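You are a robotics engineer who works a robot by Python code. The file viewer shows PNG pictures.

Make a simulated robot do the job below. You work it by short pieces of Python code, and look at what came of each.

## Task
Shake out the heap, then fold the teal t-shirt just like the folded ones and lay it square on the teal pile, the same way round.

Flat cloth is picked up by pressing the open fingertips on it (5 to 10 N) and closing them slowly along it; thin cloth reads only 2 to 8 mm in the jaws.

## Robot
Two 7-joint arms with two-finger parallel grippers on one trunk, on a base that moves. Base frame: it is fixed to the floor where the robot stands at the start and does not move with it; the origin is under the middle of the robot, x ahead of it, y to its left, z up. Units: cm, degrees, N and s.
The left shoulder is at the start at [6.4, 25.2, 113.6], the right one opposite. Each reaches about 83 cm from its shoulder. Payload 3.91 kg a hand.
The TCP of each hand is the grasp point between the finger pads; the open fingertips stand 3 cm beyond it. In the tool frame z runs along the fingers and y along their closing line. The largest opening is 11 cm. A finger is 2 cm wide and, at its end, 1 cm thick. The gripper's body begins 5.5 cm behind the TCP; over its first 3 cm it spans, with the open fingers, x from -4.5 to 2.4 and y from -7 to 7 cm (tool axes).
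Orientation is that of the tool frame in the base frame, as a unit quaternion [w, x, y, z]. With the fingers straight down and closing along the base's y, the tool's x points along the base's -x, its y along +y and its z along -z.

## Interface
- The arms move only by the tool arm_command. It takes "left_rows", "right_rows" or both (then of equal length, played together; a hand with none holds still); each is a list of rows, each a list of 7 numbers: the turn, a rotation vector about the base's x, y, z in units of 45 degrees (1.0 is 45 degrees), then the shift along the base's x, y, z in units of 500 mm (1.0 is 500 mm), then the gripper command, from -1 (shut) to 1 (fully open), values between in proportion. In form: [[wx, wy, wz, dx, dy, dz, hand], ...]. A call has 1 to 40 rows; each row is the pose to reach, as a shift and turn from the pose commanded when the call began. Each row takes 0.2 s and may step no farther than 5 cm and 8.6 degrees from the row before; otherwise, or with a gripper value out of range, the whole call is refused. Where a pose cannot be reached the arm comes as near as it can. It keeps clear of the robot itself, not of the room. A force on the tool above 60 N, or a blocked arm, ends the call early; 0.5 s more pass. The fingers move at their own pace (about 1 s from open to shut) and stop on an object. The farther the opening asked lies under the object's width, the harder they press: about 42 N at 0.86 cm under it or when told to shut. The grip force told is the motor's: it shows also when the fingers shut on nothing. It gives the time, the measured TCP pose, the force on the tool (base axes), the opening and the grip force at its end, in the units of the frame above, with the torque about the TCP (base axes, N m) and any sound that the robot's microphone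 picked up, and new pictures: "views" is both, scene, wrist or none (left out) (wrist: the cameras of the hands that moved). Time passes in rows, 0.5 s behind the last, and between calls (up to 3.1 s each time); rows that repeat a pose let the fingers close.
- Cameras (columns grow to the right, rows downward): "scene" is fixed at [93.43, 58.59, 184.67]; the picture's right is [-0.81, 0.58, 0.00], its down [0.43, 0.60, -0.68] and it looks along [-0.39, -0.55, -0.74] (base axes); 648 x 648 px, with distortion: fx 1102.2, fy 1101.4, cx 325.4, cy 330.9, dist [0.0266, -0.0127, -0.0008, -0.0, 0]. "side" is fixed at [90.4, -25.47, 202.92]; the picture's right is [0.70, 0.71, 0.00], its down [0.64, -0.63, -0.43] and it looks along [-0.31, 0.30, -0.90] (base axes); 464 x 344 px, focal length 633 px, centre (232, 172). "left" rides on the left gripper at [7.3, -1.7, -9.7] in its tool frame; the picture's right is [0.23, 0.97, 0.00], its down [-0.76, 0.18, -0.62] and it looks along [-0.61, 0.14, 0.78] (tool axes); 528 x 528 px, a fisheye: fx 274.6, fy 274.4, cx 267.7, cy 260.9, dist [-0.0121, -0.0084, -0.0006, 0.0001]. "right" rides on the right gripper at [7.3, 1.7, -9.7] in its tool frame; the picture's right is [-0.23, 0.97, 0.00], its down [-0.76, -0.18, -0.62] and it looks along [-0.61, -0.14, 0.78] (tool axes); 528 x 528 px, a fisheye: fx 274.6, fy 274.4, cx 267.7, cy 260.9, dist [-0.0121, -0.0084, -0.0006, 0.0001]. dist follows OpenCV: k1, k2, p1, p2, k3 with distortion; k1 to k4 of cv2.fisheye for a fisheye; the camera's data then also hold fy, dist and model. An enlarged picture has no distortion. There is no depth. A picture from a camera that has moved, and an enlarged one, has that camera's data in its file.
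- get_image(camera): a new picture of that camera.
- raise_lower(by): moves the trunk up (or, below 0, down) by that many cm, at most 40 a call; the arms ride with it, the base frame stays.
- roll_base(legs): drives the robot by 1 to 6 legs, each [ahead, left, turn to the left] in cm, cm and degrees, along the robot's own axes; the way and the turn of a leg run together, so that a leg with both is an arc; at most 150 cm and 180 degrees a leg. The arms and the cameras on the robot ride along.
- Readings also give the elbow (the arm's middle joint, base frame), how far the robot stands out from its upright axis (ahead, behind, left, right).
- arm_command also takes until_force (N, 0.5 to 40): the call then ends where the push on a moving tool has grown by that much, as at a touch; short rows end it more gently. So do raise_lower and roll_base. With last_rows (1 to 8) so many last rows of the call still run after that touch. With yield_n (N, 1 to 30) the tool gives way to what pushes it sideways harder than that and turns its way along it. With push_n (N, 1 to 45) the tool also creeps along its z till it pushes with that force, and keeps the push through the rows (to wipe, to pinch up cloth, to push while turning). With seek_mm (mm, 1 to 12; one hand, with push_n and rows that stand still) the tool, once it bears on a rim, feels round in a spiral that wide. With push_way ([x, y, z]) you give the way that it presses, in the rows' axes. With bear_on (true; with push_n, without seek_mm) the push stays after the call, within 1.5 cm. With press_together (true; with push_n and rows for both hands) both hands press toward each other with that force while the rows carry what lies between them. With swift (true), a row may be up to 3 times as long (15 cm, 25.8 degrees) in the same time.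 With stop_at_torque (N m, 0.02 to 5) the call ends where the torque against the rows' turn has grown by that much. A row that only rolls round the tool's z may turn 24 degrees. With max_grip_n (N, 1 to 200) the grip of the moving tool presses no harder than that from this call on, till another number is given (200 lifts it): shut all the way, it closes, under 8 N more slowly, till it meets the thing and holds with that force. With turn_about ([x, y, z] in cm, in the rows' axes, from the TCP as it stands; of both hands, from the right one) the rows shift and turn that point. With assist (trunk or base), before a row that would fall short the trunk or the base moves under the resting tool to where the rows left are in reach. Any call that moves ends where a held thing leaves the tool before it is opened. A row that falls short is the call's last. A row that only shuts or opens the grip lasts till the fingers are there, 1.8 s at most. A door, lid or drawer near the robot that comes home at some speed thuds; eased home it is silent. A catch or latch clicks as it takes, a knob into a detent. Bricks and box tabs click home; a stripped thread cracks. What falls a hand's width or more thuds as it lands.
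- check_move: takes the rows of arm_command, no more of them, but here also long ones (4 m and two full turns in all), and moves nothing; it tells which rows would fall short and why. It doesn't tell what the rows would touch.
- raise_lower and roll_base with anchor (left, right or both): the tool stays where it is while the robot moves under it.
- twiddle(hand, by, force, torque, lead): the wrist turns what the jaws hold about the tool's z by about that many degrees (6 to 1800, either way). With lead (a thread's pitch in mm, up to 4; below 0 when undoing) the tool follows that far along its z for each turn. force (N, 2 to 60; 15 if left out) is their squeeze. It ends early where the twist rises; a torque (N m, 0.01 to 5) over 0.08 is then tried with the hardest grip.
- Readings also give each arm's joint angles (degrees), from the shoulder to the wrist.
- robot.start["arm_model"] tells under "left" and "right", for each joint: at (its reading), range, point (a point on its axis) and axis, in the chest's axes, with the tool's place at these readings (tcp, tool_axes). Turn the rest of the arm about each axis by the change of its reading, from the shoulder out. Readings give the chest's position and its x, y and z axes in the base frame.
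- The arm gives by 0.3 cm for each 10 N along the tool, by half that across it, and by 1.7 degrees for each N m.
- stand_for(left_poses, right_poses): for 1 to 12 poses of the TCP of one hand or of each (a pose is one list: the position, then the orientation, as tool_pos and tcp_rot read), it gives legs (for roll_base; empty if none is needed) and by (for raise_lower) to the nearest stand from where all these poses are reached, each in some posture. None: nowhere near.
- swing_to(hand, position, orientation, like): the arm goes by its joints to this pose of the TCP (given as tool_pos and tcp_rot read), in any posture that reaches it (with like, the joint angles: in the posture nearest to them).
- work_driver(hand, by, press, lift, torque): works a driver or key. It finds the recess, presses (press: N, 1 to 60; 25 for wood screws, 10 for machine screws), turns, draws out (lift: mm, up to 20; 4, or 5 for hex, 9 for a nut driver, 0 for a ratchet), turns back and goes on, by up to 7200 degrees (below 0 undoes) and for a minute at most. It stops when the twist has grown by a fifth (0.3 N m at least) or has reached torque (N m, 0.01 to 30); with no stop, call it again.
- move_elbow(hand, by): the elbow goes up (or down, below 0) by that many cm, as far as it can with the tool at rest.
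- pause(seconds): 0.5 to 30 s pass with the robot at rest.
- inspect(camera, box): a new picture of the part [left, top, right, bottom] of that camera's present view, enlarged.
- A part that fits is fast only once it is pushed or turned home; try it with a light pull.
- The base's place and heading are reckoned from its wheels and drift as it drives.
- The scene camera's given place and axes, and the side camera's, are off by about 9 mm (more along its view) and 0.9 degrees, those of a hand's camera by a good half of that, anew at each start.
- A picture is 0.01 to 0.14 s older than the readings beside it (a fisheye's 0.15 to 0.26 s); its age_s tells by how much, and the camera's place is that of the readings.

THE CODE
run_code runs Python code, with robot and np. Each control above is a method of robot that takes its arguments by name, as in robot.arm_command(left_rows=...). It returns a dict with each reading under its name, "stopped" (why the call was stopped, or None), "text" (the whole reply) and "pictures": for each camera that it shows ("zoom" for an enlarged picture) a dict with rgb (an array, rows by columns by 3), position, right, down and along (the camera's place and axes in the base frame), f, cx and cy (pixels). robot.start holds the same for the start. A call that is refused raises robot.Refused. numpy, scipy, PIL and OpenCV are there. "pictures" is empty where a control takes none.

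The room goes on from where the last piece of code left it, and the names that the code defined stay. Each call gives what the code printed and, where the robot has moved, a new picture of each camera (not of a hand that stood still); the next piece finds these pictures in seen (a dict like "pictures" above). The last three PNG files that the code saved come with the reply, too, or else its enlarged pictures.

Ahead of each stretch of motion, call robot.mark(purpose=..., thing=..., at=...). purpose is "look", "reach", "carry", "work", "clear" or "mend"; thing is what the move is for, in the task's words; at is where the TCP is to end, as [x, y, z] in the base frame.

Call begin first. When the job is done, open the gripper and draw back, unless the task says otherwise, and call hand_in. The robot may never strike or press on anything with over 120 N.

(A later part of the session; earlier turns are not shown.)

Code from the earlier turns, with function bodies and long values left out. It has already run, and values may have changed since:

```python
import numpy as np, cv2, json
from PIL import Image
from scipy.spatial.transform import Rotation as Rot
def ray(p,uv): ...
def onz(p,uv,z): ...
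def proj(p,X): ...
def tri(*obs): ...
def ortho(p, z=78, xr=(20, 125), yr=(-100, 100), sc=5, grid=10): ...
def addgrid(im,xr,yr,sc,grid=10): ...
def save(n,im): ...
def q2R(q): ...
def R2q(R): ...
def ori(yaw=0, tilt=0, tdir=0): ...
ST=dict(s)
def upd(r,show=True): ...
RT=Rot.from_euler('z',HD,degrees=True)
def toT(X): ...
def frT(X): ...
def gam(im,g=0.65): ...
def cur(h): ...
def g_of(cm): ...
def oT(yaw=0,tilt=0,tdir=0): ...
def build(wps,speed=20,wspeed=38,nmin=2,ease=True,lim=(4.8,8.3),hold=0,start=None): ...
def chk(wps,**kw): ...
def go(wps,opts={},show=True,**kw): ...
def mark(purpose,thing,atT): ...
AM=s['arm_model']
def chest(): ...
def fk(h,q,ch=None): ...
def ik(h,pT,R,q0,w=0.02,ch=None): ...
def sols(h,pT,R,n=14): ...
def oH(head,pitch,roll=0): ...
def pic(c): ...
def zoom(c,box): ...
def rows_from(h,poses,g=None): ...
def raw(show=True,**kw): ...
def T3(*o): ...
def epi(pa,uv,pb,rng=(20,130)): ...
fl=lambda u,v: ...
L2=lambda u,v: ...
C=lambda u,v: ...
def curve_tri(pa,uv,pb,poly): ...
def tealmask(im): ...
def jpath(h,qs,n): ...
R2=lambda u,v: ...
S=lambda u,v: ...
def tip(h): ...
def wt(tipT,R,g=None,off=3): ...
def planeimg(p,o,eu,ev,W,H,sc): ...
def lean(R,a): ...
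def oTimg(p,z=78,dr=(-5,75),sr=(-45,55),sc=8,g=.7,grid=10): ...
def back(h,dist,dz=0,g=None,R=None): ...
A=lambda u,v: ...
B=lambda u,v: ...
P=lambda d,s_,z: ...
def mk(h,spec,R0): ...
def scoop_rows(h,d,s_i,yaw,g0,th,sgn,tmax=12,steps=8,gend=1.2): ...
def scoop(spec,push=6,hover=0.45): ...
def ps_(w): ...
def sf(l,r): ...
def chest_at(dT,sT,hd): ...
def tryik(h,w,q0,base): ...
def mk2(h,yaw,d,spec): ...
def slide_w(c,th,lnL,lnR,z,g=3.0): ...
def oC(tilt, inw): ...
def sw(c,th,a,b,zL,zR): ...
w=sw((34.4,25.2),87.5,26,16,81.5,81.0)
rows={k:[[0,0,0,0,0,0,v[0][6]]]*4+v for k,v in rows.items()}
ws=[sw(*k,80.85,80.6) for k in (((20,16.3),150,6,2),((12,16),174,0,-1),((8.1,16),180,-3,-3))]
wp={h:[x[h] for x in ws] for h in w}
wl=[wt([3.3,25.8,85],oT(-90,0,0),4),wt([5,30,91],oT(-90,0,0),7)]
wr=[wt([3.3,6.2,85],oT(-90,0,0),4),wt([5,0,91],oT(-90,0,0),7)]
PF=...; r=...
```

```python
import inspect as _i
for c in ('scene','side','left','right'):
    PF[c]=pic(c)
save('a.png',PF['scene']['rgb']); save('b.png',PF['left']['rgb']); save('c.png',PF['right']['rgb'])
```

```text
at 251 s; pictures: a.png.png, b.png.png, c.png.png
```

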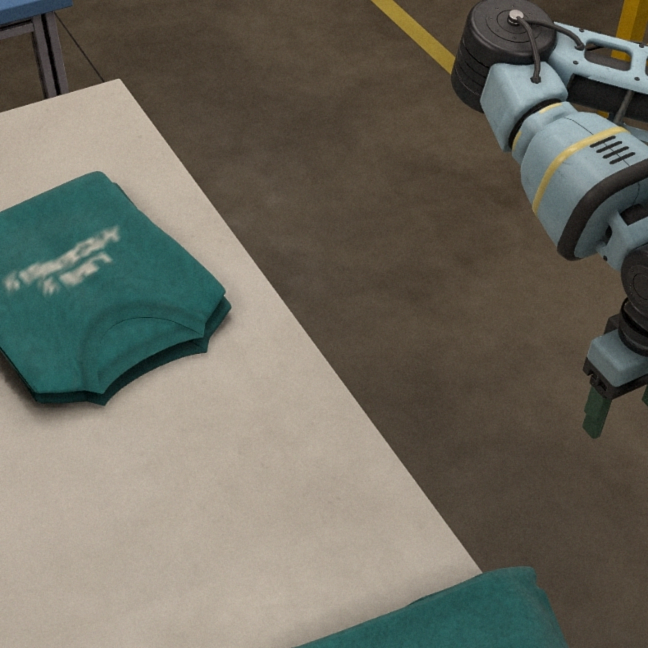

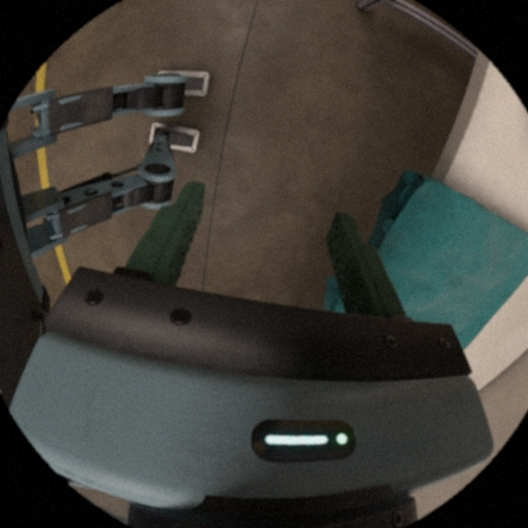

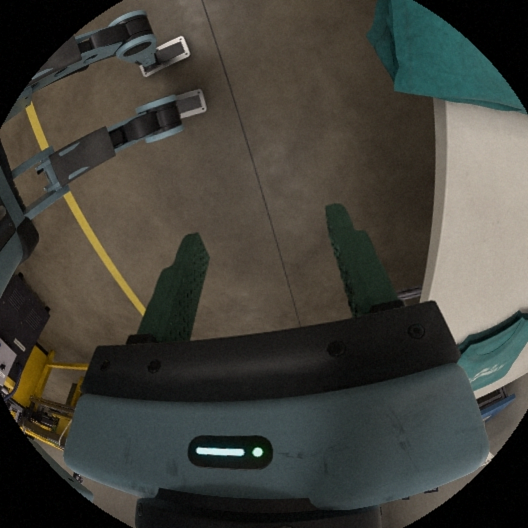

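```python
save('a',np.array(Image.fromarray(gam(PF['side']['rgb'],.8)).resize((928,688))))
z=zoom('right',[340,0,528,150]); save('b',gam(z['rgb'],.7))
z2=zoom('left',[310,140,528,380]); save('c',gam(z2['rgb'],.7))
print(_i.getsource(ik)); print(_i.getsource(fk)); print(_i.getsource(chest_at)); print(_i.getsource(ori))
print(AM['left']['range'],AM['right']['range'])
print({k:v for k,v in ST.items()})
```

```text
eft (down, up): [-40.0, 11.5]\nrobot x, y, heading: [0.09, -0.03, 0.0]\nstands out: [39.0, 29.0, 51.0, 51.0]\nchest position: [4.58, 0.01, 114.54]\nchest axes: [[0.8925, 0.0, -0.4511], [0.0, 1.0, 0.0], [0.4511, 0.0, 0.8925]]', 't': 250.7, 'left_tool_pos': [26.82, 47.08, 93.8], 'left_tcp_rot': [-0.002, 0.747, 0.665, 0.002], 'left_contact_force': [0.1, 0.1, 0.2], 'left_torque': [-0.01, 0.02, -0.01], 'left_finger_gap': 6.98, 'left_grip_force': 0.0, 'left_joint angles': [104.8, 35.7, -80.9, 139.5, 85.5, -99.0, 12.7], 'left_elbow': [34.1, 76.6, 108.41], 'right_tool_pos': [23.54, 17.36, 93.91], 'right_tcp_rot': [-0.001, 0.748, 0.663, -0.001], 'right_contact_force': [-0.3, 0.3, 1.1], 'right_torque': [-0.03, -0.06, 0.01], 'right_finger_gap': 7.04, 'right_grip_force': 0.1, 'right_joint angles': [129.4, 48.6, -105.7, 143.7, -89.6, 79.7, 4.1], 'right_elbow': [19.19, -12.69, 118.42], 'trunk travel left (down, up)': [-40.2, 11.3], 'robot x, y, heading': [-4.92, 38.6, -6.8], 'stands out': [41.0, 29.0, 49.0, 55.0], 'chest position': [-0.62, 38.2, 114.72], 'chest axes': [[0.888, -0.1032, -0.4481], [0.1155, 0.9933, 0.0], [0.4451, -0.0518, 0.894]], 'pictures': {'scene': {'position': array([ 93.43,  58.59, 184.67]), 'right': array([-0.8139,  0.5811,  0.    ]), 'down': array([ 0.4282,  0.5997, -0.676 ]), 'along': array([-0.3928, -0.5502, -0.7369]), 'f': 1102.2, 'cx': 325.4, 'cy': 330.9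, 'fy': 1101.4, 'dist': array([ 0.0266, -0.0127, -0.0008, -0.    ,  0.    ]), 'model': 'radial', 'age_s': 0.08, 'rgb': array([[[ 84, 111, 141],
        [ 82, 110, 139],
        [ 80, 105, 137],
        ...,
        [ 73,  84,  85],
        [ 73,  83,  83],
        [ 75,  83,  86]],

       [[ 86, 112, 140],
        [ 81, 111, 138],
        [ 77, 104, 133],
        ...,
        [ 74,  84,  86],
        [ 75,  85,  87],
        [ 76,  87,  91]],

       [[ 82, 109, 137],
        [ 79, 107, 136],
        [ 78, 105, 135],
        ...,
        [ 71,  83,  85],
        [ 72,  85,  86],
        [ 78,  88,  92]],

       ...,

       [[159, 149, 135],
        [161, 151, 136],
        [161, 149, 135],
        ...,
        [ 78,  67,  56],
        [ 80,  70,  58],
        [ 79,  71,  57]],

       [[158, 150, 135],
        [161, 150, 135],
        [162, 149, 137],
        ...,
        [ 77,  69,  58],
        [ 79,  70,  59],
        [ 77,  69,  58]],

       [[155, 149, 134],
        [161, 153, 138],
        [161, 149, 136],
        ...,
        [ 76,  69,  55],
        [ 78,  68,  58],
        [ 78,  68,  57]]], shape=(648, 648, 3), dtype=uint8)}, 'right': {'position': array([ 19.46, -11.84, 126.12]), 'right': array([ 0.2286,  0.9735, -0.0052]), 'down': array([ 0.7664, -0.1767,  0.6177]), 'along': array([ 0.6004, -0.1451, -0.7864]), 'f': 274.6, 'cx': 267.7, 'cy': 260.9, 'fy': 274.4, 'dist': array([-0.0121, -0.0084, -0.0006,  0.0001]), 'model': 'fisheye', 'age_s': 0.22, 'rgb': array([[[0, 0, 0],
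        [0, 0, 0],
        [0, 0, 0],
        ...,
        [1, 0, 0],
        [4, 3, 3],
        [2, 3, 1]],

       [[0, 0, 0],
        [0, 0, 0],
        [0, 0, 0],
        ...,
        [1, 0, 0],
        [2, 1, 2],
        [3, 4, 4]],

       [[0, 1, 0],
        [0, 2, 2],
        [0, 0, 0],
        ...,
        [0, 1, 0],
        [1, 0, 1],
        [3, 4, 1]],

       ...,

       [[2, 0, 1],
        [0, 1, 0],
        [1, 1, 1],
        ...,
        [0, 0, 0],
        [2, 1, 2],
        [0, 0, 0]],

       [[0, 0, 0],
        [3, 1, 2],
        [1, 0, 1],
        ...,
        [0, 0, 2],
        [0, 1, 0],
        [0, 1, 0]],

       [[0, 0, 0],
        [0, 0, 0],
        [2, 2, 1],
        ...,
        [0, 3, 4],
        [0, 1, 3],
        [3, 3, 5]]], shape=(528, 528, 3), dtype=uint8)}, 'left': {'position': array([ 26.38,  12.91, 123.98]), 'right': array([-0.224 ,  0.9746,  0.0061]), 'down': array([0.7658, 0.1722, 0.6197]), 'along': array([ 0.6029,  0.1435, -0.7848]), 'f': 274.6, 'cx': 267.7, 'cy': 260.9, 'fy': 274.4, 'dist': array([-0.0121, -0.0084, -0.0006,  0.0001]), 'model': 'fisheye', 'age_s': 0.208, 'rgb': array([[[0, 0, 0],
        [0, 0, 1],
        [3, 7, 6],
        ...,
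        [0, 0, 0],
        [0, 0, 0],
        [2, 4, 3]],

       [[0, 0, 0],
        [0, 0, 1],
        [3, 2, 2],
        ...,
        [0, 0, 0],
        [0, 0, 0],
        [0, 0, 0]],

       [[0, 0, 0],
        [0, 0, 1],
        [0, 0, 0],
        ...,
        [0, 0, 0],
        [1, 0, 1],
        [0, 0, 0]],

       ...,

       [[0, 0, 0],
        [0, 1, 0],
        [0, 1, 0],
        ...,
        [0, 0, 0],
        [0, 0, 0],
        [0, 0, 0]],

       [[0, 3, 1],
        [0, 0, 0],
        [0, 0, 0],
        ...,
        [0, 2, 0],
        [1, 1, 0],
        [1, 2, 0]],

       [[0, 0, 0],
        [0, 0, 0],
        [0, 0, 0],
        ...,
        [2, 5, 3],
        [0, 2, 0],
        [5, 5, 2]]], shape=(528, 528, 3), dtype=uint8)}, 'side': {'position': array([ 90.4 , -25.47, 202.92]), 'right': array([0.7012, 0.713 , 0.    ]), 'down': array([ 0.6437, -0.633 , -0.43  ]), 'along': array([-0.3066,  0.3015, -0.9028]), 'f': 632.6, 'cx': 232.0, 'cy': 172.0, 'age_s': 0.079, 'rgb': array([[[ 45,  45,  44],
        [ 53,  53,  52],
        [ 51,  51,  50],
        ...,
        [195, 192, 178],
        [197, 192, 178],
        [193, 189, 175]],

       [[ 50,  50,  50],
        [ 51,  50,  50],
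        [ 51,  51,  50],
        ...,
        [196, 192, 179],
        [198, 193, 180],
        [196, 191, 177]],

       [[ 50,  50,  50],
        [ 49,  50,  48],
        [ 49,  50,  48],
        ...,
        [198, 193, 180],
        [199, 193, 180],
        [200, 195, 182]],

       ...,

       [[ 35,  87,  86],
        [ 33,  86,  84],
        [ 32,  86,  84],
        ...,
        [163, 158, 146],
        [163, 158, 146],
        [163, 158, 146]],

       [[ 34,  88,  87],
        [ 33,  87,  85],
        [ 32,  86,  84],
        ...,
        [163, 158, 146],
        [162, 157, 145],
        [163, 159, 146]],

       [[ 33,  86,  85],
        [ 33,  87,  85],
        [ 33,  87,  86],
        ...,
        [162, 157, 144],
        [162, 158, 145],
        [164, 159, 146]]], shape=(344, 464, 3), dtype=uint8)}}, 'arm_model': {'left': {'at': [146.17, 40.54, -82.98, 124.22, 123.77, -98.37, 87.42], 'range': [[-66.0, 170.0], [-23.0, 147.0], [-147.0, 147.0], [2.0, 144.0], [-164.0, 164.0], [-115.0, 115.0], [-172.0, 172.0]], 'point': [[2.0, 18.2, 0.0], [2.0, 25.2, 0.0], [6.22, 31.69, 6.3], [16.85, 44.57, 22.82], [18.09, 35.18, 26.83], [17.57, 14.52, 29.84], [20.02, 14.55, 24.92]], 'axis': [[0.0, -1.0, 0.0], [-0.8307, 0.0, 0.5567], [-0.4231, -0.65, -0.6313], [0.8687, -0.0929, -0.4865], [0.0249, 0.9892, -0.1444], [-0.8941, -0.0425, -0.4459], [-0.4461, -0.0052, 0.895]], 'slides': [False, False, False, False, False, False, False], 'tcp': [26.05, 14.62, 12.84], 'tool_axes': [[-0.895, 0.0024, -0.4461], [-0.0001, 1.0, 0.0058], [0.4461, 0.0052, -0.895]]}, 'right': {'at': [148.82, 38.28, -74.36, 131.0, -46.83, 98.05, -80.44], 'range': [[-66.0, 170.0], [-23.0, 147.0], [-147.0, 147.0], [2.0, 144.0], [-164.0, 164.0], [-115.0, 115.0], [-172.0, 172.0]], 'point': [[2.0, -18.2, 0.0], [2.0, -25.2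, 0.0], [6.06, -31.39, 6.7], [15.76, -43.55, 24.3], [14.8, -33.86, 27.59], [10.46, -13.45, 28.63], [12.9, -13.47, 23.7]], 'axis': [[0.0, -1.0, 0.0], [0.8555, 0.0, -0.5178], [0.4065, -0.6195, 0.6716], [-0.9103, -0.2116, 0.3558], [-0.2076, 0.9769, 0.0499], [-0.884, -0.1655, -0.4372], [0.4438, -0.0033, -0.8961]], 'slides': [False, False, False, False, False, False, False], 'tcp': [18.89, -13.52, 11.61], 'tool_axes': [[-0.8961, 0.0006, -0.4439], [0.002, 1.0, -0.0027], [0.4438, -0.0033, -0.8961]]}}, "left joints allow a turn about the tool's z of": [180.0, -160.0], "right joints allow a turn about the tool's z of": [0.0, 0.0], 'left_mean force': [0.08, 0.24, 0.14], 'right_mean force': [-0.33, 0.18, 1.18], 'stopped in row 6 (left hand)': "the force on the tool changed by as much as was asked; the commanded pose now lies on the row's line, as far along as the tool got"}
at 251 s; pictures: a.png, b.png, c.png
```

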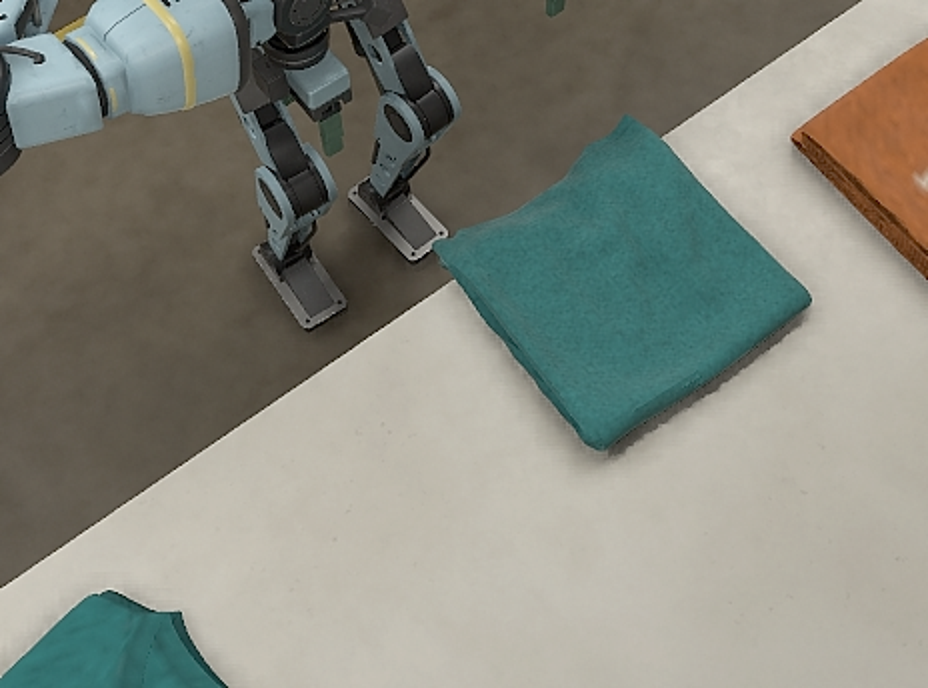

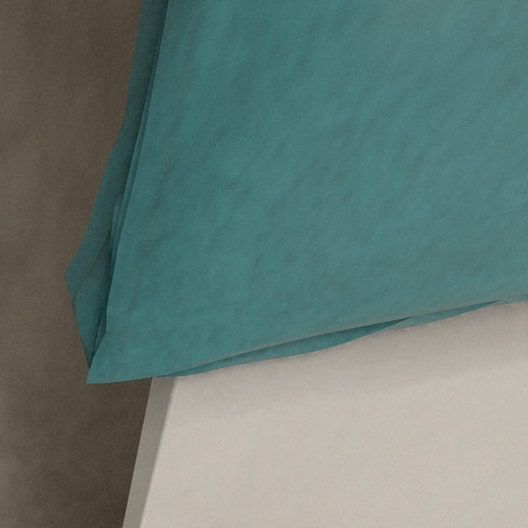

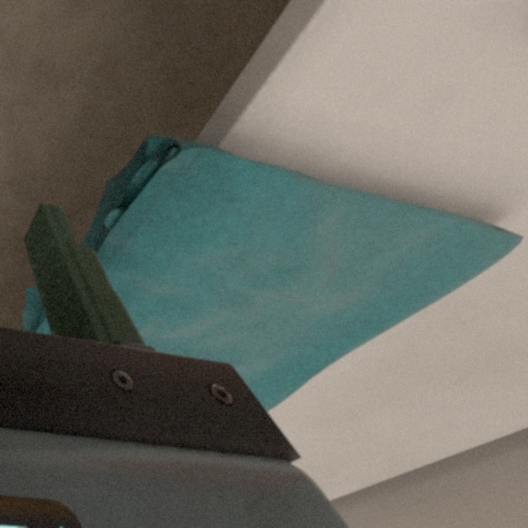

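```python
def oP(h,phi,psi=0,sig=0):
    R0=RT.inv()*oT(-90 if h=='left' else 90,90,0)
    return RT*Rot.from_euler('z',psi,degrees=True)*Rot.from_euler('y',phi,degrees=True)*Rot.from_euler('z',sig,degrees=True)*R0
print(RT.inv().apply(oP('right',20).as_matrix().T).round(2), (oP('right',20)*oT(90,70,0).inv()).magnitude())
def chain(h,poses,q0):
    q=np.array(q0,float); out=[]
    for w,base in poses:
        q,e=ik(h,w[0],w[1],q,ch=chest_at(*base)); out.append((q,e,toT(fk(h,q,chest_at(*base))[2][3])))
    return out
qa=[40,28,-63,118,-46,-70,-14]
for sig in (0,-25):
  for base in [(-18,-35,0),(-18,-22,0),(-20,-45,0)]:
    print('sig',sig,'base',base)
    for h,tp,s0,dh in (('left',(13.5,-47,86),27,13.5),('right',(34,-44,86),6,34)):
        b0=(-49.7,15.9,0)
        P=[(wt((-2,s0,80),oP(h,20,0,sig)),b0),(wt((5,s0,100),oP(h,55,0,sig)),(-40,15.9,0)),(wt((12,s0,120),oP(h,90,0,sig)),(-30,15.9,0))]
        for psi in (30,60,98):
            off=Rot.from_euler('z',psi,degrees=True).apply([0,s0-16.5,0])
            P.append((wt(np.array([23.5,-60,120])+off,oP(h,90,psi,sig)),base))
        P.append((wt(np.array([21,-70,115])+off,oP(h,100,98,sig)),base))
        for th in (30,45,60,70): P.append((wt(tp,oP(h,90+th,98,sig)),base))
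        o=chain(h,P,qa)
        print(' ',h,'errs',[round(x[1],1) for x in o])
        for i in (0,5,8,9): print('     ',o[i][0].round(0),o[i][2].round(0))
```

```text
[[-0.   -1.   -0.  ]
 [-0.34  0.   -0.94]
 [ 0.94  0.   -0.34]] 2.5438405243138e-16
sig 0 base (-18, -35, 0)
  left errs [np.float64(0.0), np.float64(0.0), np.float64(0.0), np.float64(0.0), np.float64(0.9), np.float64(6.1), np.float64(10.8), np.float64(0.0), np.float64(0.0), np.float64(0.0), np.float64(0.0)]
      [ 40.  29. -62. 122. -40. -74. -18.] [-35.  55.  84.]
      [166. -20. -90.  64. 138. -88.  94.] [  8. -24. 136.]
      [ 109.   17. -107.  127.   40.  -44.  138.] [ 20.  -3. 108.]
      [  94.   25. -103.  128.   20.  -34.  137.] [ 17.   2. 101.]
  right errs [np.float64(0.0), np.float64(0.0), np.float64(0.0), np.float64(0.0), np.float64(0.0), np.float64(0.0), np.float64(0.0), np.float64(0.0), np.float64(0.0), np.float64(0.0), np.float64(1.6)]
      [ 40.  27. -63. 121. -41. -75. -19.] [-35. -22.  84.]
      [ 152.   35.  -95.   77.  115. -111. -142.] [ 12. -77. 130.]
      [ 120.   -5. -118.   73.   85. -106. -113.] [ 21. -55. 114.]
      [ 118.  -15. -128.   62.   86. -112. -115.] [ 20. -49. 113.]
sig 0 base (-18, -22, 0)
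  left errs [np.float64(0.0), np.float64(0.0), np.float64(0.0), np.float64(8.8), np.float64(11.4), np.float64(16.8), np.float64(22.0), np.float64(0.0), np.float64(0.0), np.float64(0.0), np.float64(0.0)]
      [ 40.  29. -62. 122. -40. -74. -18.] [-35.  55.  84.]
      [165. -20. -90.  67. 137. -74.  96.] [  8. -11. 136.]
      [ 116.   -8. -111.  106.   44.  -37.  148.] [ 21.  -4. 112.]
      [ 100.    1. -106.  109.   19.  -35.  150.] [ 20.   1. 103.]
  right errs [np.float64(0.0), np.float64(0.0), np.float64(0.0), np.float64(1.6), np.float64(0.0), np.float64(0.0), np.float64(0.0), np.float64(0.0), np.float64(0.0), np.float64(0.0), np.float64(0.0)]
      [ 40.  27. -63. 121. -41. -75. -19.] [-35. -22.  84.]
      [ 159.   46. -108.   73.  114. -111. -161.] [  8. -69. 130.]
      [ 125.   15. -123.   92.   81. -101. -112.] [ 21. -53. 117.]
      [ 123.    6. -129.   85.   79. -109. -110.] [ 22. -48. 115.]
sig 0 base (-20, -45, 0)
  left errs [np.float64(0.0), np.float64(0.0), np.float64(0.0), np.float64(0.0), np.float64(0.0), np.float64(0.0), np.float64(2.5), np.float64(0.0), np.float64(0.0), np.float64(0.0), np.float64(0.0)]
      [ 40.  29. -62. 122. -40. -74. -18.] [-35.  55.  84.]
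      [165. -16. -92.  65. 139. -95.  90.] [  7. -32. 137.]
      [ 107.   38. -107.  135.   48.  -38.  120.] [ 14.  -2. 108.]
      [  95.   46. -103.  134.   35.  -23.  117.] [ 10.   2. 104.]
  right errs [np.float64(0.0), np.float64(0.0), np.float64(0.0), np.float64(0.0), np.float64(0.0), np.float64(0.0), np.float64(0.0), np.float64(0.0), np.float64(1.4), np.float64(5.7), np.float64(8.8)]
      [ 40.  27. -63. 121. -41. -75. -19.] [-35. -22.  84.]
      [ 146.   20.  -87.   67.  111. -112. -136.] [ 14. -79. 129.]
      [ 110.  -20. -107.   46.   72. -112. -124.] [ 16. -56. 109.]
      [ 114.  -20. -119.   53.   77. -112. -120.] [ 17. -56. 111.]
sig -25 base (-18, -35, 0)
  left errs [np.float64(0.0), np.float64(0.0), np.float64(0.0), np.float64(0.0), np.float64(0.0), np.float64(6.9), np.float64(12.6), np.float64(0.0), np.float64(0.0), np.float64(0.0), np.float64(0.0)]
      [ 45.  47. -64. 124. -30. -42.  -8.] [-35.  64.  91.]
      [167. -20. -83.  76. 113. -90. 105.] [  7. -24. 137.]
      [ 113.    0. -117.  132.   16.  -77.  169.] [ 21. -12. 110.]
      [ 100.   10. -118.  133.   -8.  -74.  169.] [ 20.  -7. 103.]
  right errs [np.float64(0.0), np.float64(6.8), np.float64(28.7), np.float64(12.2), np.float64(12.3), np.float64(18.3), np.float64(24.9), np.float64(21.8), np.float64(23.4), np.float64(25.0), np.float64(0.0)]
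      [ 40.   9. -62. 107. -56. -96. -23.] [-34. -12.  82.]
      [ 152.   -7.  144.    5. -141. -112. -169.] [ 17. -58. 131.]
      [ 105.  -20.  123.    5. -161.  -79. -168.] [ 19. -51. 105.]
      [  97.  -20.  100.    5. -161.  -77. -160.] [ 18. -52. 102.]
sig -25 base (-18, -22, 0)
  left errs [np.float64(0.0), np.float64(0.0), np.float64(0.0), np.float64(1.4), np.float64(7.1), np.float64(17.6), np.float64(23.7), np.float64(0.0), np.float64(0.0), np.float64(0.0), np.float64(0.0)]
      [ 45.  47. -64. 124. -30. -42.  -8.] [-35.  64.  91.]
      [167. -20. -85.  76. 113. -76. 105.] [  7. -11. 137.]
      [  95.  -14. -103.  108.   18.  -79.  148.] [ 17.  -7. 101.]
      [  89.   -8. -106.  112.   -2.  -72.  157.] [17. -4. 98.]
  right errs [np.float64(0.0), np.float64(6.8), np.float64(28.7), np.float64(4.8), np.float64(12.5), np.float64(21.4), np.float64(27.5), np.float64(21.9), np.float64(21.1), np.float64(4.7), np.float64(5.4)]
      [ 40.   9. -62. 107. -56. -96. -23.] [-34. -12.  82.]
      [ 153.    6.  144.    5. -144. -112. -169.] [ 16. -52. 131.]
      [ 100.  -20.  107.    5. -161.  -81. -160.] [ 19. -38. 103.]
      [  56.   17.  -54.  105.  -34. -112. -169.] [  6. -55.  86.]
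sig -25 base (-20, -45, 0)
  left errs [np.float64(0.0), np.float64(0.0), np.float64(0.0), np.float64(0.0), np.float64(0.0), np.float64(0.0), np.float64(4.1), np.float64(0.1), np.float64(1.6), np.float64(0.9), np.float64(0.0)]
      [ 45.  47. -64. 124. -30. -42.  -8.] [-35.  64.  91.]
      [ 152.  -20.  -69.   78.   97. -112.  109.] [ 11. -34. 132.]
      [ 110.   22. -120.  141.    8.  -69.  159.] [ 18.  -9. 109.]
      [ 100.   32. -121.  141.  -17.  -61.  166.] [ 14.  -4. 104.]
  right errs [np.float64(0.0), np.float64(6.8), np.float64(28.7), np.float64(16.5), np.float64(16.0), np.float64(0.0), np.float64(0.0), np.float64(0.0), np.float64(0.0), np.float64(0.8), np.float64(3.7)]
      [ 40.   9. -62. 107. -56. -96. -23.] [-34. -12.  82.]
      [ 130.   28.  -60.   95.   83. -112. -124.] [ 16. -83. 122.]
      [ 108.  -11. -104.   73.   49. -112. -115.] [ 18. -61. 108.]
      [ 111.  -20. -118.   64.   56. -112. -118.] [ 16. -56. 109.]
at 251 s; pictures: none, as the robot has not moved
```

```python
def chest_h(d,s_,hd,dz=0):
    c,C=chest_at(d,s_,hd); return c+np.array([0,0,dz]),C
PSI=98.5
u_=np.array([np.cos(np.radians(PSI)),np.sin(np.radians(PSI)),0]); v_=np.array([u_[1],-u_[0],0]) # v_: toward far side
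F0=np.array([26.5,-74.6,0])
def laypose(h,a,z,th,half=10.5):
    return wt(F0+u_*a+v_*(half if h=='right' else -half)+[0,0,z],oP(h,90+th,PSI))
LP=[(0,117,5),(6,111,15),(14,104,30),(22,96,45),(30,86.5,58)]
Q0={'left':[150,0,-90,80,120,-90,100],'right':[146,20,-87,67,111,-110,-136]}
res=[]
import itertools,time
t0=time.time()
for d,s_,hd,dz in itertools.product((-18,-22),(-55,-47,-39,-31),(-25,-12,0,12),(0,10)):
    ch=chest_h(d,s_,hd,dz); E={}
    for h in('left','right'):
        q=np.array(Q0[h],float); E[h]=[]
        for lp in LP:
            w=laypose(h,*lp); q,e=ik(h,w[0],w[1],q,ch=ch); E[h].append(round(float(e),1))
    res.append((sum(E['left'])+sum(E['right']),(d,s_,hd,dz),E))
for r_ in sorted(res,key=lambda x:x[0])[:14]: print(r_)
print(time.time()-t0)
```

```text
(11.4, (-18, -55, 12, 0), {'left': [5.2, 0.0, 0.0, 0.0, 0.0], 'right': [0.0, 0.0, 0.0, 0.0, 6.2]})
(12.2, (-18, -55, 12, 10), {'left': [5.2, 0.0, 0.0, 0.0, 0.0], 'right': [0.0, 0.0, 0.0, 0.0, 7.0]})
(13.0, (-22, -55, 12, 0), {'left': [6.2, 0.0, 0.0, 0.0, 0.0], 'right': [0.0, 0.0, 0.0, 0.0, 6.8]})
(13.100000000000001, (-18, -47, 0, 10), {'left': [6.2, 0.0, 0.0, 0.0, 0.0], 'right': [0.0, 0.0, 0.0, 0.0, 6.9]})
(13.6, (-22, -55, 12, 10), {'left': [5.8, 0.0, 0.0, 0.0, 0.0], 'right': [0.0, 0.0, 0.0, 0.0, 7.8]})
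(13.600000000000001, (-18, -47, 0, 0), {'left': [6.7, 0.0, 0.0, 0.0, 0.5], 'right': [0.0, 0.0, 0.0, 0.0, 6.4]})
(13.600000000000001, (-18, -39, -12, 10), {'left': [6.9, 0.0, 0.0, 0.0, 0.0], 'right': [0.0, 0.0, 0.0, 0.0, 6.7]})
(14.3, (-22, -47, 0, 0), {'left': [7.3, 0.0, 0.0, 0.0, 0.0], 'right': [0.0, 0.0, 0.0, 0.0, 7.0]})
(14.3, (-22, -47, 0, 10), {'left': [6.5, 0.0, 0.0, 0.0, 0.0], 'right': [0.0, 0.0, 0.0, 0.0, 7.8]})
(14.8, (-22, -39, -12, 10), {'left': [6.9, 0.0, 0.0, 0.0, 0.0], 'right': [0.0, 0.0, 0.0, 0.0, 7.9]})
(15.6, (-18, -55, 0, 10), {'left': [0.0, 0.0, 0.0, 0.1, 0.0], 'right': [0.0, 0.0, 0.0, 2.7, 12.8]})
(15.6, (-18, -47, 12, 0), {'left': [11.7, 3.5, 0.0, 0.0, 0.0], 'right': [0.0, 0.0, 0.0, 0.0, 0.4]})
(16.1, (-18, -39, -12, 0), {'left': [7.9, 0.0, 0.0, 0.0, 1.8], 'right': [0.0, 0.0, 0.0, 0.0, 6.4]})
(16.9, (-18, -47, -12, 10), {'left': [0.3, 0.0, 0.0, 1.0, 0.0], 'right': [0.0, 0.0, 0.0, 3.1, 12.5]})
18.993578672409058
at 251 s; pictures: none, as the robot has not moved
```

```python
for h,s0 in (('left',27),('right',6)):
    w=wt((-13,s0,82),oP(h,15))
    for b in (-49.7,-58): print(b,tryik(h,w,qa,(b,15.9,0)))
q0=np.array(ST['right_joint angles']); w=wt((-13,6,82),oP('right',15))
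q1,e=ik('right',w[0],w[1],qa)
for u in np.linspace(0,1,9):
    p,R,pts=fk('right',q0+(q1-q0)*u); print(round(u,2),toT(p).round(0),'z',RT.inv().apply(R[:,2]).round(2),'x',RT.inv().apply(R[:,0]).round(2),'wrist',toT(pts[5]).round(0),'elb',toT(pts[3]).round(0))
chk({'left':[wt((-13,27,82),oP('left',15),9),wt((-2,27,80),oP('left',15),9)]})
def pose7(w): return list(map(float,frT(w[0])))+list(map(float,R2q(w[1])))
r=robot.stand_for(left_poses=[pose7(wt((-13,27,82),oP('left',15))),pose7(wt((-2,27,80),oP('left',15)))],right_poses=[pose7(wt((-13,6,82),oP('right',15))),pose7(wt((-2,6,80),oP('right',15)))]); print(r)
```

```text
-49.7 left err 0.0 q [ 27.  32. -71. 133. -61. -80. -16.] el [-42.  57.  84.]
-58 left err 0.0 q [ 37.  30. -64. 126. -49. -75. -17.] el [-45.  56.  84.]
-49.7 right err 0.0 q [ 28.  30. -71. 132. -62. -80. -17.] el [-42. -24.  83.]
-58 right err 0.0 q [ 37.  28. -65. 125. -49. -76. -18.] el [-45. -23.  84.]
0.0 [-19.  -2.  94.] z [-0. -0. -1.] x [ 0.  1. -0.] wrist [-19.  -2. 113.] elb [-20. -32. 118.]
0.12 [-23.   6.  92.] z [-0.24  0.37 -0.9 ] x [0.03 0.93 0.38] wrist [-19.  -1. 109.] elb [-18. -31. 113.]
0.25 [-27.  14.  94.] z [-0.37  0.7  -0.61] x [0.22 0.71 0.67] wrist [-20.   1. 105.] elb [-18. -30. 108.]
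0.38 [-27.  19.  97.] z [-0.33  0.91 -0.24] x [0.49 0.38 0.79] wrist [-21.   2. 102.] elb [-19. -29. 102.]
0.5 [-25.  22. 100.] z [-0.1   0.99  0.11] x [ 0.71 -0.    0.7 ] wrist [-23.   3.  98.] elb [-22. -28.  97.]
0.62 [-20.  21. 101.] z [0.27 0.91 0.3 ] x [ 0.79 -0.39  0.47] wrist [-25.   4.  95.] elb [-25. -27.  92.]
0.75 [-15.  18.  98.] z [0.66 0.7  0.29] x [ 0.67 -0.71  0.19] wrist [-28.   5.  92.] elb [-30. -26.  88.]
0.88 [-13.  13.  91.] z [0.92 0.37 0.07] x [ 0.38 -0.93  0.01] wrist [-31.   5.  90.] elb [-36. -25.  85.]
1.0 [-16.   6.  83.] z [ 0.97 -0.   -0.26] x [ 0. -1.  0.] wrist [-34.   6.  88.] elb [-42. -24.  84.]
14 rows: left hand would fall short: row 3, 4, 5, 6, 7, 8, 9, 10, 11, 12 (row 3: joint 4 at its end (1 is at the shoulder); short by 1.2 cm and 7.0 degrees; another posture of the arm reaches the last pose; with assist the robot looks for a place from which the rows are in reach)
{'stopped': None, 'text': 'legs: []\nby: 0.0', 'legs': [], 'by': 0.0, 'pictures': {}}
at 251 s; pictures: scene, side
```

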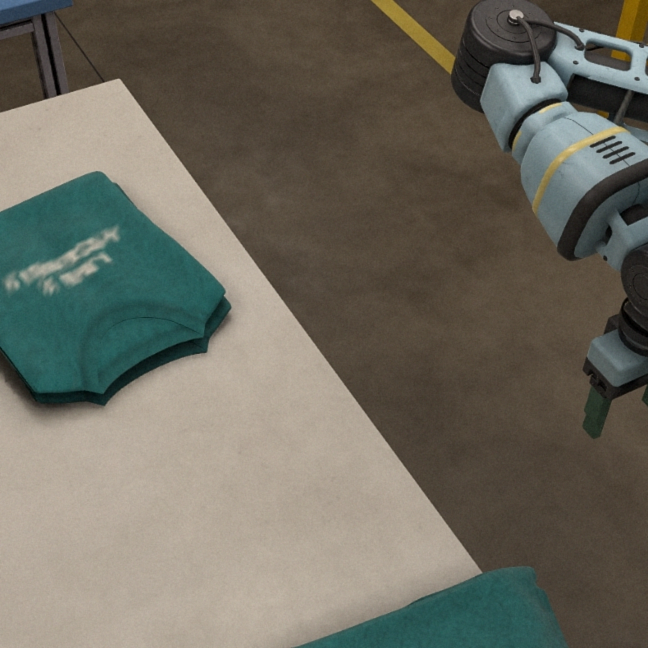

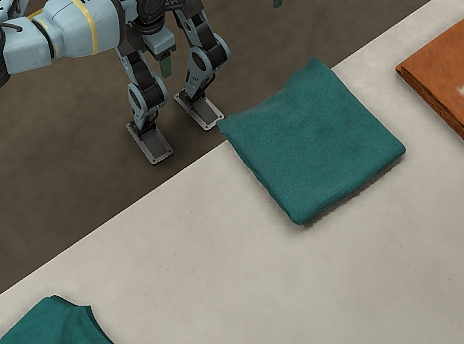

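```python
chk({'left':[((-18,31,86.5),oP('left',62),8),wt((-13,31,80),oP('left',15),9.5),wt((-2,27,80),oP('left',15),9)]})
chk({'left':[((-17,33,88),oP('left',62),8),wt((-13,33,80),oP('left',15),9.5)]})
LP=[(0,117,28),(6,111,32),(14,104,38),(22,96,44),(30,86.5,50)]
res=[]
for d,s_,hd,dz in itertools.product((-18,),(-50,-46,-42,-38),(0,6,12),(0,)):
    ch=chest_h(d,s_,hd,dz); E={}
    for h in('left','right'):
        q=np.array(Q0[h],float); E[h]=[]
        for lp in LP:
            w=laypose(h,*lp); q,e=ik(h,w[0],w[1],q,ch=ch); E[h].append(round(float(e),1))
        E[h].append(q.round(0).tolist())
    res.append((sum(E['left'][:-1])+sum(E['right'][:-1]),(d,s_,hd,dz),E))
for r_ in sorted(res,key=lambda x:x[0])[:14]: print(r_)
```

```text
14 rows: left hand would fall short: row 3, 4, 5, 6, 7, 8, 9, 10, 11, 12, 13 (row 3: joint 4 at its end (1 is at the shoulder); short by 2.5 cm and 8.0 degrees; another posture of the arm reaches the last pose; with assist the robot looks for a place from which the rows are in reach)
12 rows: left hand would fall short: row 3, 4, 5, 6, 7, 8, 9, 10, 11, 12 (row 3: joint 4 at its end (1 is at the shoulder); short by 2.4 cm and 8.0 degrees; another posture of the arm reaches the last pose; with assist the robot looks for a place from which the rows are in reach)
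(2.2, (-18, -50, 12, 0), {'left': [2.2, 0.0, 0.0, 0.0, 0.0, [117.0, 36.0, -119.0, 135.0, 47.0, -22.0, 117.0]], 'right': [0.0, 0.0, 0.0, 0.0, 0.0, [118.0, -20.0, -124.0, 50.0, 96.0, -112.0, -112.0]]})
(3.0, (-18, -50, 6, 0), {'left': [0.0, 0.0, 0.0, 0.0, 0.0, [108.0, 45.0, -112.0, 140.0, 46.0, -29.0, 113.0]], 'right': [0.0, 0.0, 0.0, 0.0, 3.0, [116.0, -20.0, -116.0, 53.0, 86.0, -112.0, -113.0]]})
(3.1, (-18, -46, 6, 0), {'left': [3.0, 0.0, 0.0, 0.0, 0.0, [113.0, 35.0, -116.0, 138.0, 34.0, -30.0, 132.0]], 'right': [0.0, 0.0, 0.0, 0.0, 0.1, [117.0, -20.0, -121.0, 53.0, 91.0, -112.0, -114.0]]})
(4.0, (-18, -42, 0, 0), {'left': [3.8, 0.0, 0.0, 0.0, 0.0, [111.0, 32.0, -115.0, 140.0, 25.0, -37.0, 144.0]], 'right': [0.0, 0.0, 0.0, 0.0, 0.2, [117.0, -20.0, -118.0, 56.0, 85.0, -112.0, -116.0]]})
(4.300000000000001, (-18, -46, 0, 0), {'left': [0.4, 0.0, 0.0, 0.0, 0.8, [108.0, 42.0, -113.0, 141.0, 32.0, -33.0, 131.0]], 'right': [0.0, 0.0, 0.0, 0.0, 3.1, [115.0, -20.0, -114.0, 57.0, 82.0, -112.0, -115.0]]})
(6.1, (-18, -46, 12, 0), {'left': [5.6, 0.0, 0.0, 0.0, 0.0, [113.0, 28.0, -115.0, 133.0, 42.0, -27.0, 124.0]], 'right': [0.5, 0.0, 0.0, 0.0, 0.0, [124.0, -14.0, -129.0, 63.0, 103.0, -106.0, -107.0]]})
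(6.6, (-18, -42, 6, 0), {'left': [6.5, 0.1, 0.0, 0.0, 0.0, [109.0, 27.0, -112.0, 135.0, 34.0, -35.0, 134.0]], 'right': [0.0, 0.0, 0.0, 0.0, 0.0, [123.0, -15.0, -126.0, 65.0, 97.0, -106.0, -109.0]]})
(8.0, (-18, -38, 0, 0), {'left': [7.2, 0.8, 0.0, 0.0, 0.0, [107.0, 25.0, -110.0, 135.0, 27.0, -42.0, 143.0]], 'right': [0.0, 0.0, 0.0, 0.0, 0.0, [121.0, -14.0, -122.0, 66.0, 90.0, -108.0, -112.0]]})
(8.3, (-18, -50, 0, 0), {'left': [0.0, 0.0, 0.0, 0.4, 1.8, [100.0, 53.0, -105.0, 141.0, 48.0, -31.0, 107.0]], 'right': [0.0, 0.0, 0.0, 0.0, 6.1, [114.0, -20.0, -109.0, 58.0, 78.0, -112.0, -114.0]]})
(13.4, (-18, -42, 12, 0), {'left': [9.0, 2.9, 0.0, 0.0, 0.0, [111.0, 21.0, -112.0, 130.0, 40.0, -31.0, 129.0]], 'right': [1.5, 0.0, 0.0, 0.0, 0.0, [126.0, -7.0, -128.0, 74.0, 100.0, -105.0, -103.0]]})
(13.5, (-18, -38, 6, 0), {'left': [9.9, 3.6, 0.0, 0.0, 0.0, [109.0, 19.0, -110.0, 131.0, 33.0, -37.0, 139.0]], 'right': [0.0, 0.0, 0.0, 0.0, 0.0, [125.0, -7.0, -126.0, 75.0, 95.0, -105.0, -106.0]]})
(21.299999999999997, (-18, -38, 12, 0), {'left': [12.5, 6.4, 0.0, 0.0, 0.0, [110.0, 13.0, -110.0, 126.0, 39.0, -34.0, 133.0]], 'right': [2.4, 0.0, 0.0, 0.0, 0.0, [126.0, 0.0, -127.0, 83.0, 97.0, -105.0, -101.0]]})
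at 251 s; pictures: scene, side
```

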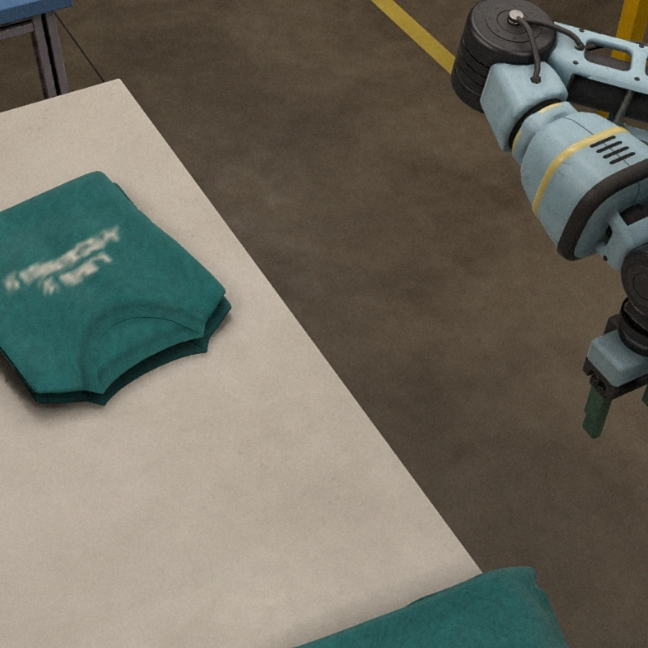

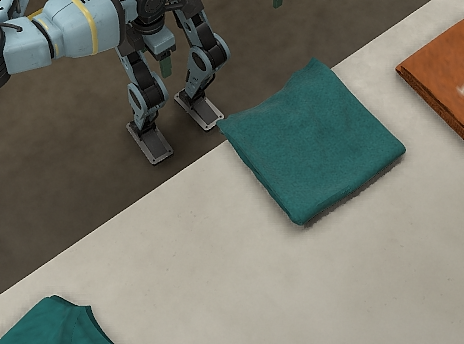

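```python
for db in (6,10,14):
    chk({'left':[wt((-13+db,30,81),oP('left',15),9.5),wt((-2+db,27,80),oP('left',15),9)]},speed=18)
db=10
w=wt((-13+db,4,81),oP('right',15)); q1,e=ik('right',w[0],w[1],qa); print(q1.round(0))
for u in np.linspace(0,1,9):
    p,R,pts=fk('right',q0+(q1-q0)*u); print(round(u,2),(toT(p)-[db,0,0]).round(0),'z',RT.inv().apply(R[:,2]).round(2),'wrist',(toT(pts[5])-[db,0,0]).round(0),'elb',(toT(pts[3])-[db,0,0]).round(0))
```

```text
14 rows: left hand would fall short: row 3, 4, 5, 6, 7, 8, 9, 10, 11 (row 3: joint 4 at its end (1 is at the shoulder); short by 1.7 cm and 8.0 degrees; another posture of the arm reaches the last pose; with assist the robot looks for a place from which the rows are in reach)
14 rows: left hand would fall short: row 3, 4, 5, 6, 7, 8, 9 (row 3: joint 4 at its end (1 is at the shoulder); short by 1.6 cm and 7.0 degrees; another posture of the arm reaches the last pose; with assist the robot looks for a place from which the rows are in reach)
14 rows: left hand would fall short: row 4 (row 4: joint 4 at its end (1 is at the shoulder); short by 2.1 cm and 8.0 degrees; another posture of the arm reaches the last pose; with assist the robot looks for a place from which the rows are in reach)
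[ 38.  31. -63. 123. -47. -72. -14.]
0.0 [-29.  -2.  94.] z [-0. -0. -1.] wrist [-29.  -2. 113.] elb [-30. -32. 118.]
0.12 [-32.   6.  93.] z [-0.22  0.37 -0.9 ] wrist [-28.  -1. 110.] elb [-28. -31. 114.]
0.25 [-34.  14.  95.] z [-0.34  0.69 -0.64] wrist [-28.   1. 107.] elb [-28. -30. 109.]
0.38 [-33.  19.  98.] z [-0.29  0.91 -0.28] wrist [-28.   2. 104.] elb [-29. -29. 104.]
0.5 [-29.  21. 102.] z [-0.06  1.    0.05] wrist [-28.   2. 101.] elb [-30. -28.  99.]
0.62 [-23.  21. 102.] z [0.29 0.92 0.25] wrist [-29.   3.  97.] elb [-33. -27.  95.]
0.75 [-18.  17.  98.] z [0.66 0.7  0.25] wrist [-30.   4.  94.] elb [-37. -26.  90.]
0.88 [-14.  11.  91.] z [0.92 0.38 0.05] wrist [-32.   4.  90.] elb [-41. -25.  87.]
1.0 [-16.   4.  82.] z [ 0.97 -0.   -0.26] wrist [-34.   4.  87.] elb [-47. -24.  85.]
at 251 s; pictures: scene, side
```

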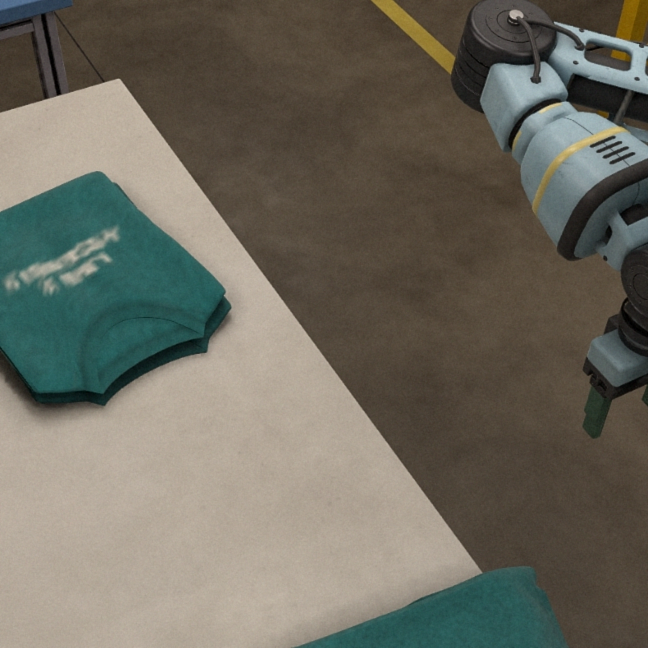

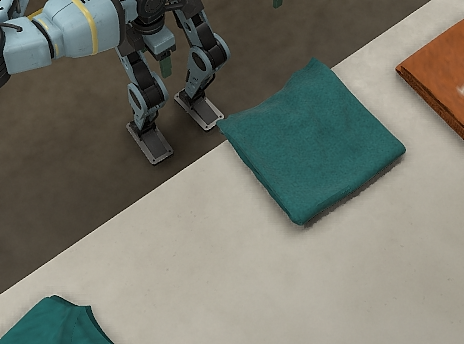

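```python
mark('reach','teal t-shirt',(-16,29,81))
r=robot.roll_base(legs=[[-11,0,0]],anchor='both'); upd(r); print(ST['robot x, y, heading'],toT(ST['robot x, y, heading'][:2]+[0]))
W={'left':[wt((-13.5,30,80),oP('left',15),9.5)]}
c=chk(W,speed=18)
```

```text
stopped: None t 253.6
  left [26.81, 47.0, 93.81] T [-19.2  28.   93.8] F [-0.2, 0.1, 0.0] gap 6.98 gf 0.1 J [106.2, 34.7, -80.2, 118.6, 84.2, -97.9, -7.2]
  right [23.52, 17.31, 93.84] T [-19.   -1.9  93.8] F [-0.3, 0.1, 1.2] gap 7.04 gf 0.1 J [128.7, 44.5, -106.0, 121.9, -86.5, 79.3, -13.9]
[-16.09, 40.05, -6.5] [-60.97844591  16.04517791   0.        ]
12 rows: every row is in reach
at 254 s; pictures: scene, side
```

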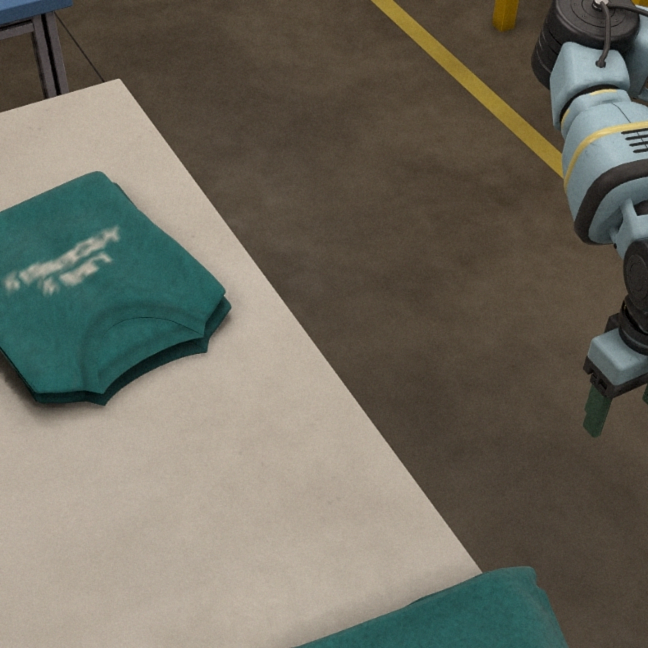

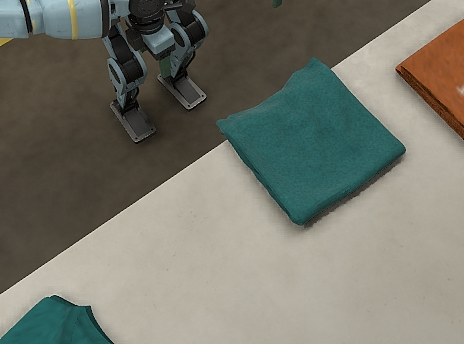

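```python
W={'left':[wt((-13.5,28.5,79.5),oP('left',15),9.5)]}
mark('reach','teal t-shirt',W['left'][0][0])
r=go(W,speed=18)
q0=np.array(ST['right_joint angles']); w=wt((-13.5,5,79.5),oP('right',15)); q1,e=ik('right',w[0],w[1],qa); print(q1.round(0))
for u in np.linspace(0,1,9):
    p,R,pts=fk('right',q0+(q1-q0)*u); print(round(u,2),toT(p).round(0),'z',RT.inv().apply(R[:,2]).round(2),'x',RT.inv().apply(R[:,0]).round(2),'wrist',toT(pts[5]).round(0),'elb',toT(pts[3]).round(0))
```

```text
stopped: None t 256.6
  left [29.59, 47.23, 80.32] T [-16.4  28.5  80.3] F [0.0, -2.2, 1.3] gap 9.57 gf 0.1 J [86.0, 31.5, -117.9, 120.4, -28.5, -98.0, 22.3]
  right [23.49, 17.31, 93.85] T [-19.   -1.9  93.8] F [-0.4, 0.2, 1.3] gap 7.04 gf 0.0 J [128.7, 44.5, -106.0, 121.9, -86.5, 79.3, -13.9]
  >> ["left joints allow a turn about the tool's z of: [220.0, -220.0]"]
[ 38.  29. -64. 119. -49. -71. -13.]
0.0 [-19.  -2.  94.] z [-0. -0. -1.] x [ 0.  1. -0.] wrist [-19.  -2. 113.] elb [-29. -30. 118.]
0.12 [-22.   7.  91.] z [-0.13  0.38 -0.91] x [0.05 0.92 0.38] wrist [-20.  -0. 109.] elb [-28. -30. 114.]
0.25 [-24.  15.  92.] z [-0.19  0.71 -0.68] x [0.22 0.7  0.68] wrist [-21.   1. 105.] elb [-28. -29. 109.]
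0.38 [-25.  20.  94.] z [-0.13  0.93 -0.35] x [0.44 0.37 0.82] wrist [-22.   2. 101.] elb [-29. -28. 103.]
0.5 [-23.  22.  96.] z [ 0.07  1.   -0.04] x [ 0.64 -0.02  0.77] wrist [-24.   3.  97.] elb [-31. -27.  98.]
0.62 [-19.  21.  97.] z [0.38 0.91 0.16] x [ 0.72 -0.4   0.57] wrist [-26.   4.  94.] elb [-34. -26.  94.]
0.75 [-15.  18.  94.] z [0.71 0.69 0.17] x [ 0.62 -0.72  0.3 ] wrist [-29.   5.  91.] elb [-37. -25.  90.]
0.88 [-14.  12.  88.] z [0.93 0.36 0.01] x [ 0.36 -0.93  0.08] wrist [-32.   5.  88.] elb [-42. -24.  87.]
1.0 [-16.   5.  80.] z [ 0.97 -0.   -0.26] x [ 0. -1. -0.] wrist [-35.   5.  85.] elb [-47. -23.  84.]
at 257 s; pictures: scene, left, side
```

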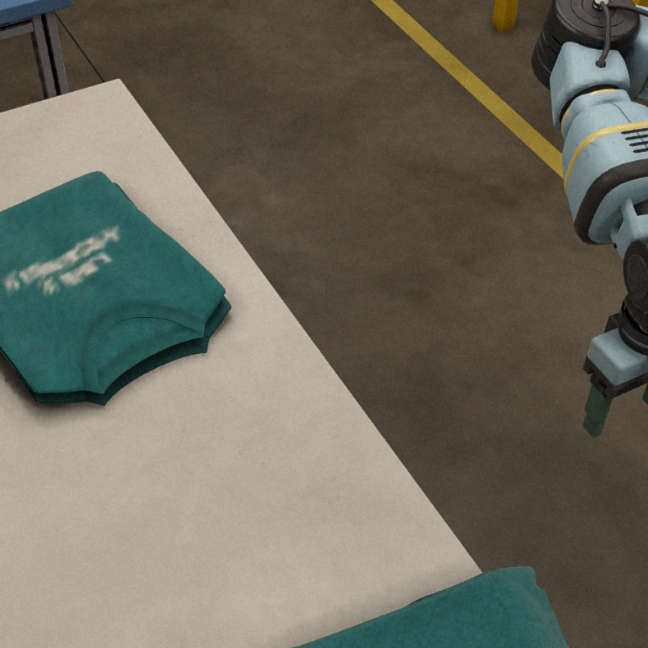

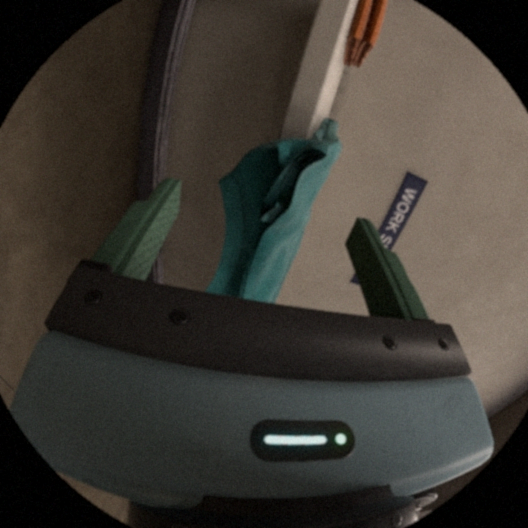

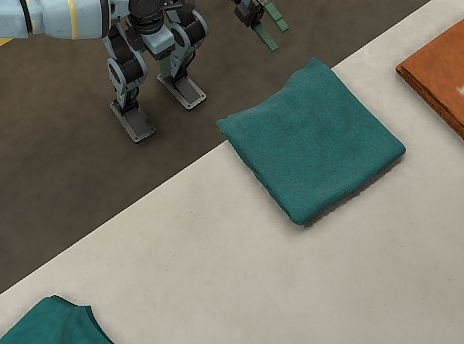

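```python
PL1=pic('left')
w=wt((-13.5,4,80),oP('right',15)); q1,e=ik('right',w[0],w[1],qa)
mark('reach','teal t-shirt',w[0])
try:
    r=robot.swing_to(hand='right',position=list(map(float,frT(w[0]))),orientation=list(map(float,R2q(w[1]))),like=[float(x) for x in q1.round(0)]); upd(r); print(r['text'][:400])
except robot.Refused as ex: print('refused',ex)
```

```text
stopped: None t 261.3
  left [29.61, 47.25, 80.32] T [-16.4  28.5  80.3] F [0.1, -2.1, 1.4] gap 9.57 gf 0.0 J [86.0, 31.6, -117.9, 120.4, -28.5, -98.0, 22.3]
  right [26.78, 22.86, 80.77] T [-16.4   4.   80.8] F [-1.1, 1.2, 1.3] gap 7.04 gf 0.1 J [38.7, 31.6, -64.2, 120.7, -47.4, -71.4, -12.1]
t: 261.3
left_tool_pos: [29.61, 47.25, 80.32]
left_tcp_rot: [0.453, 0.594, 0.526, 0.406]
left_contact_force: [0.1, -2.1, 1.4]
left_torque: [0.12, 0.18, 0.24]
left_finger_gap: 9.57
left_grip_force: 0.0
left_joint angles: [86.0, 31.6, -117.9, 120.4, -28.5, -98.0, 22.3]
left_elbow: [19.6, 76.51, 97.48]
right_tool_pos: [26.78, 22.86, 80.77]
right_tcp_rot: [0.405, -0.527, 0.592, -0.456]
right_contact_f
at 261 s; pictures: scene, right, side
```

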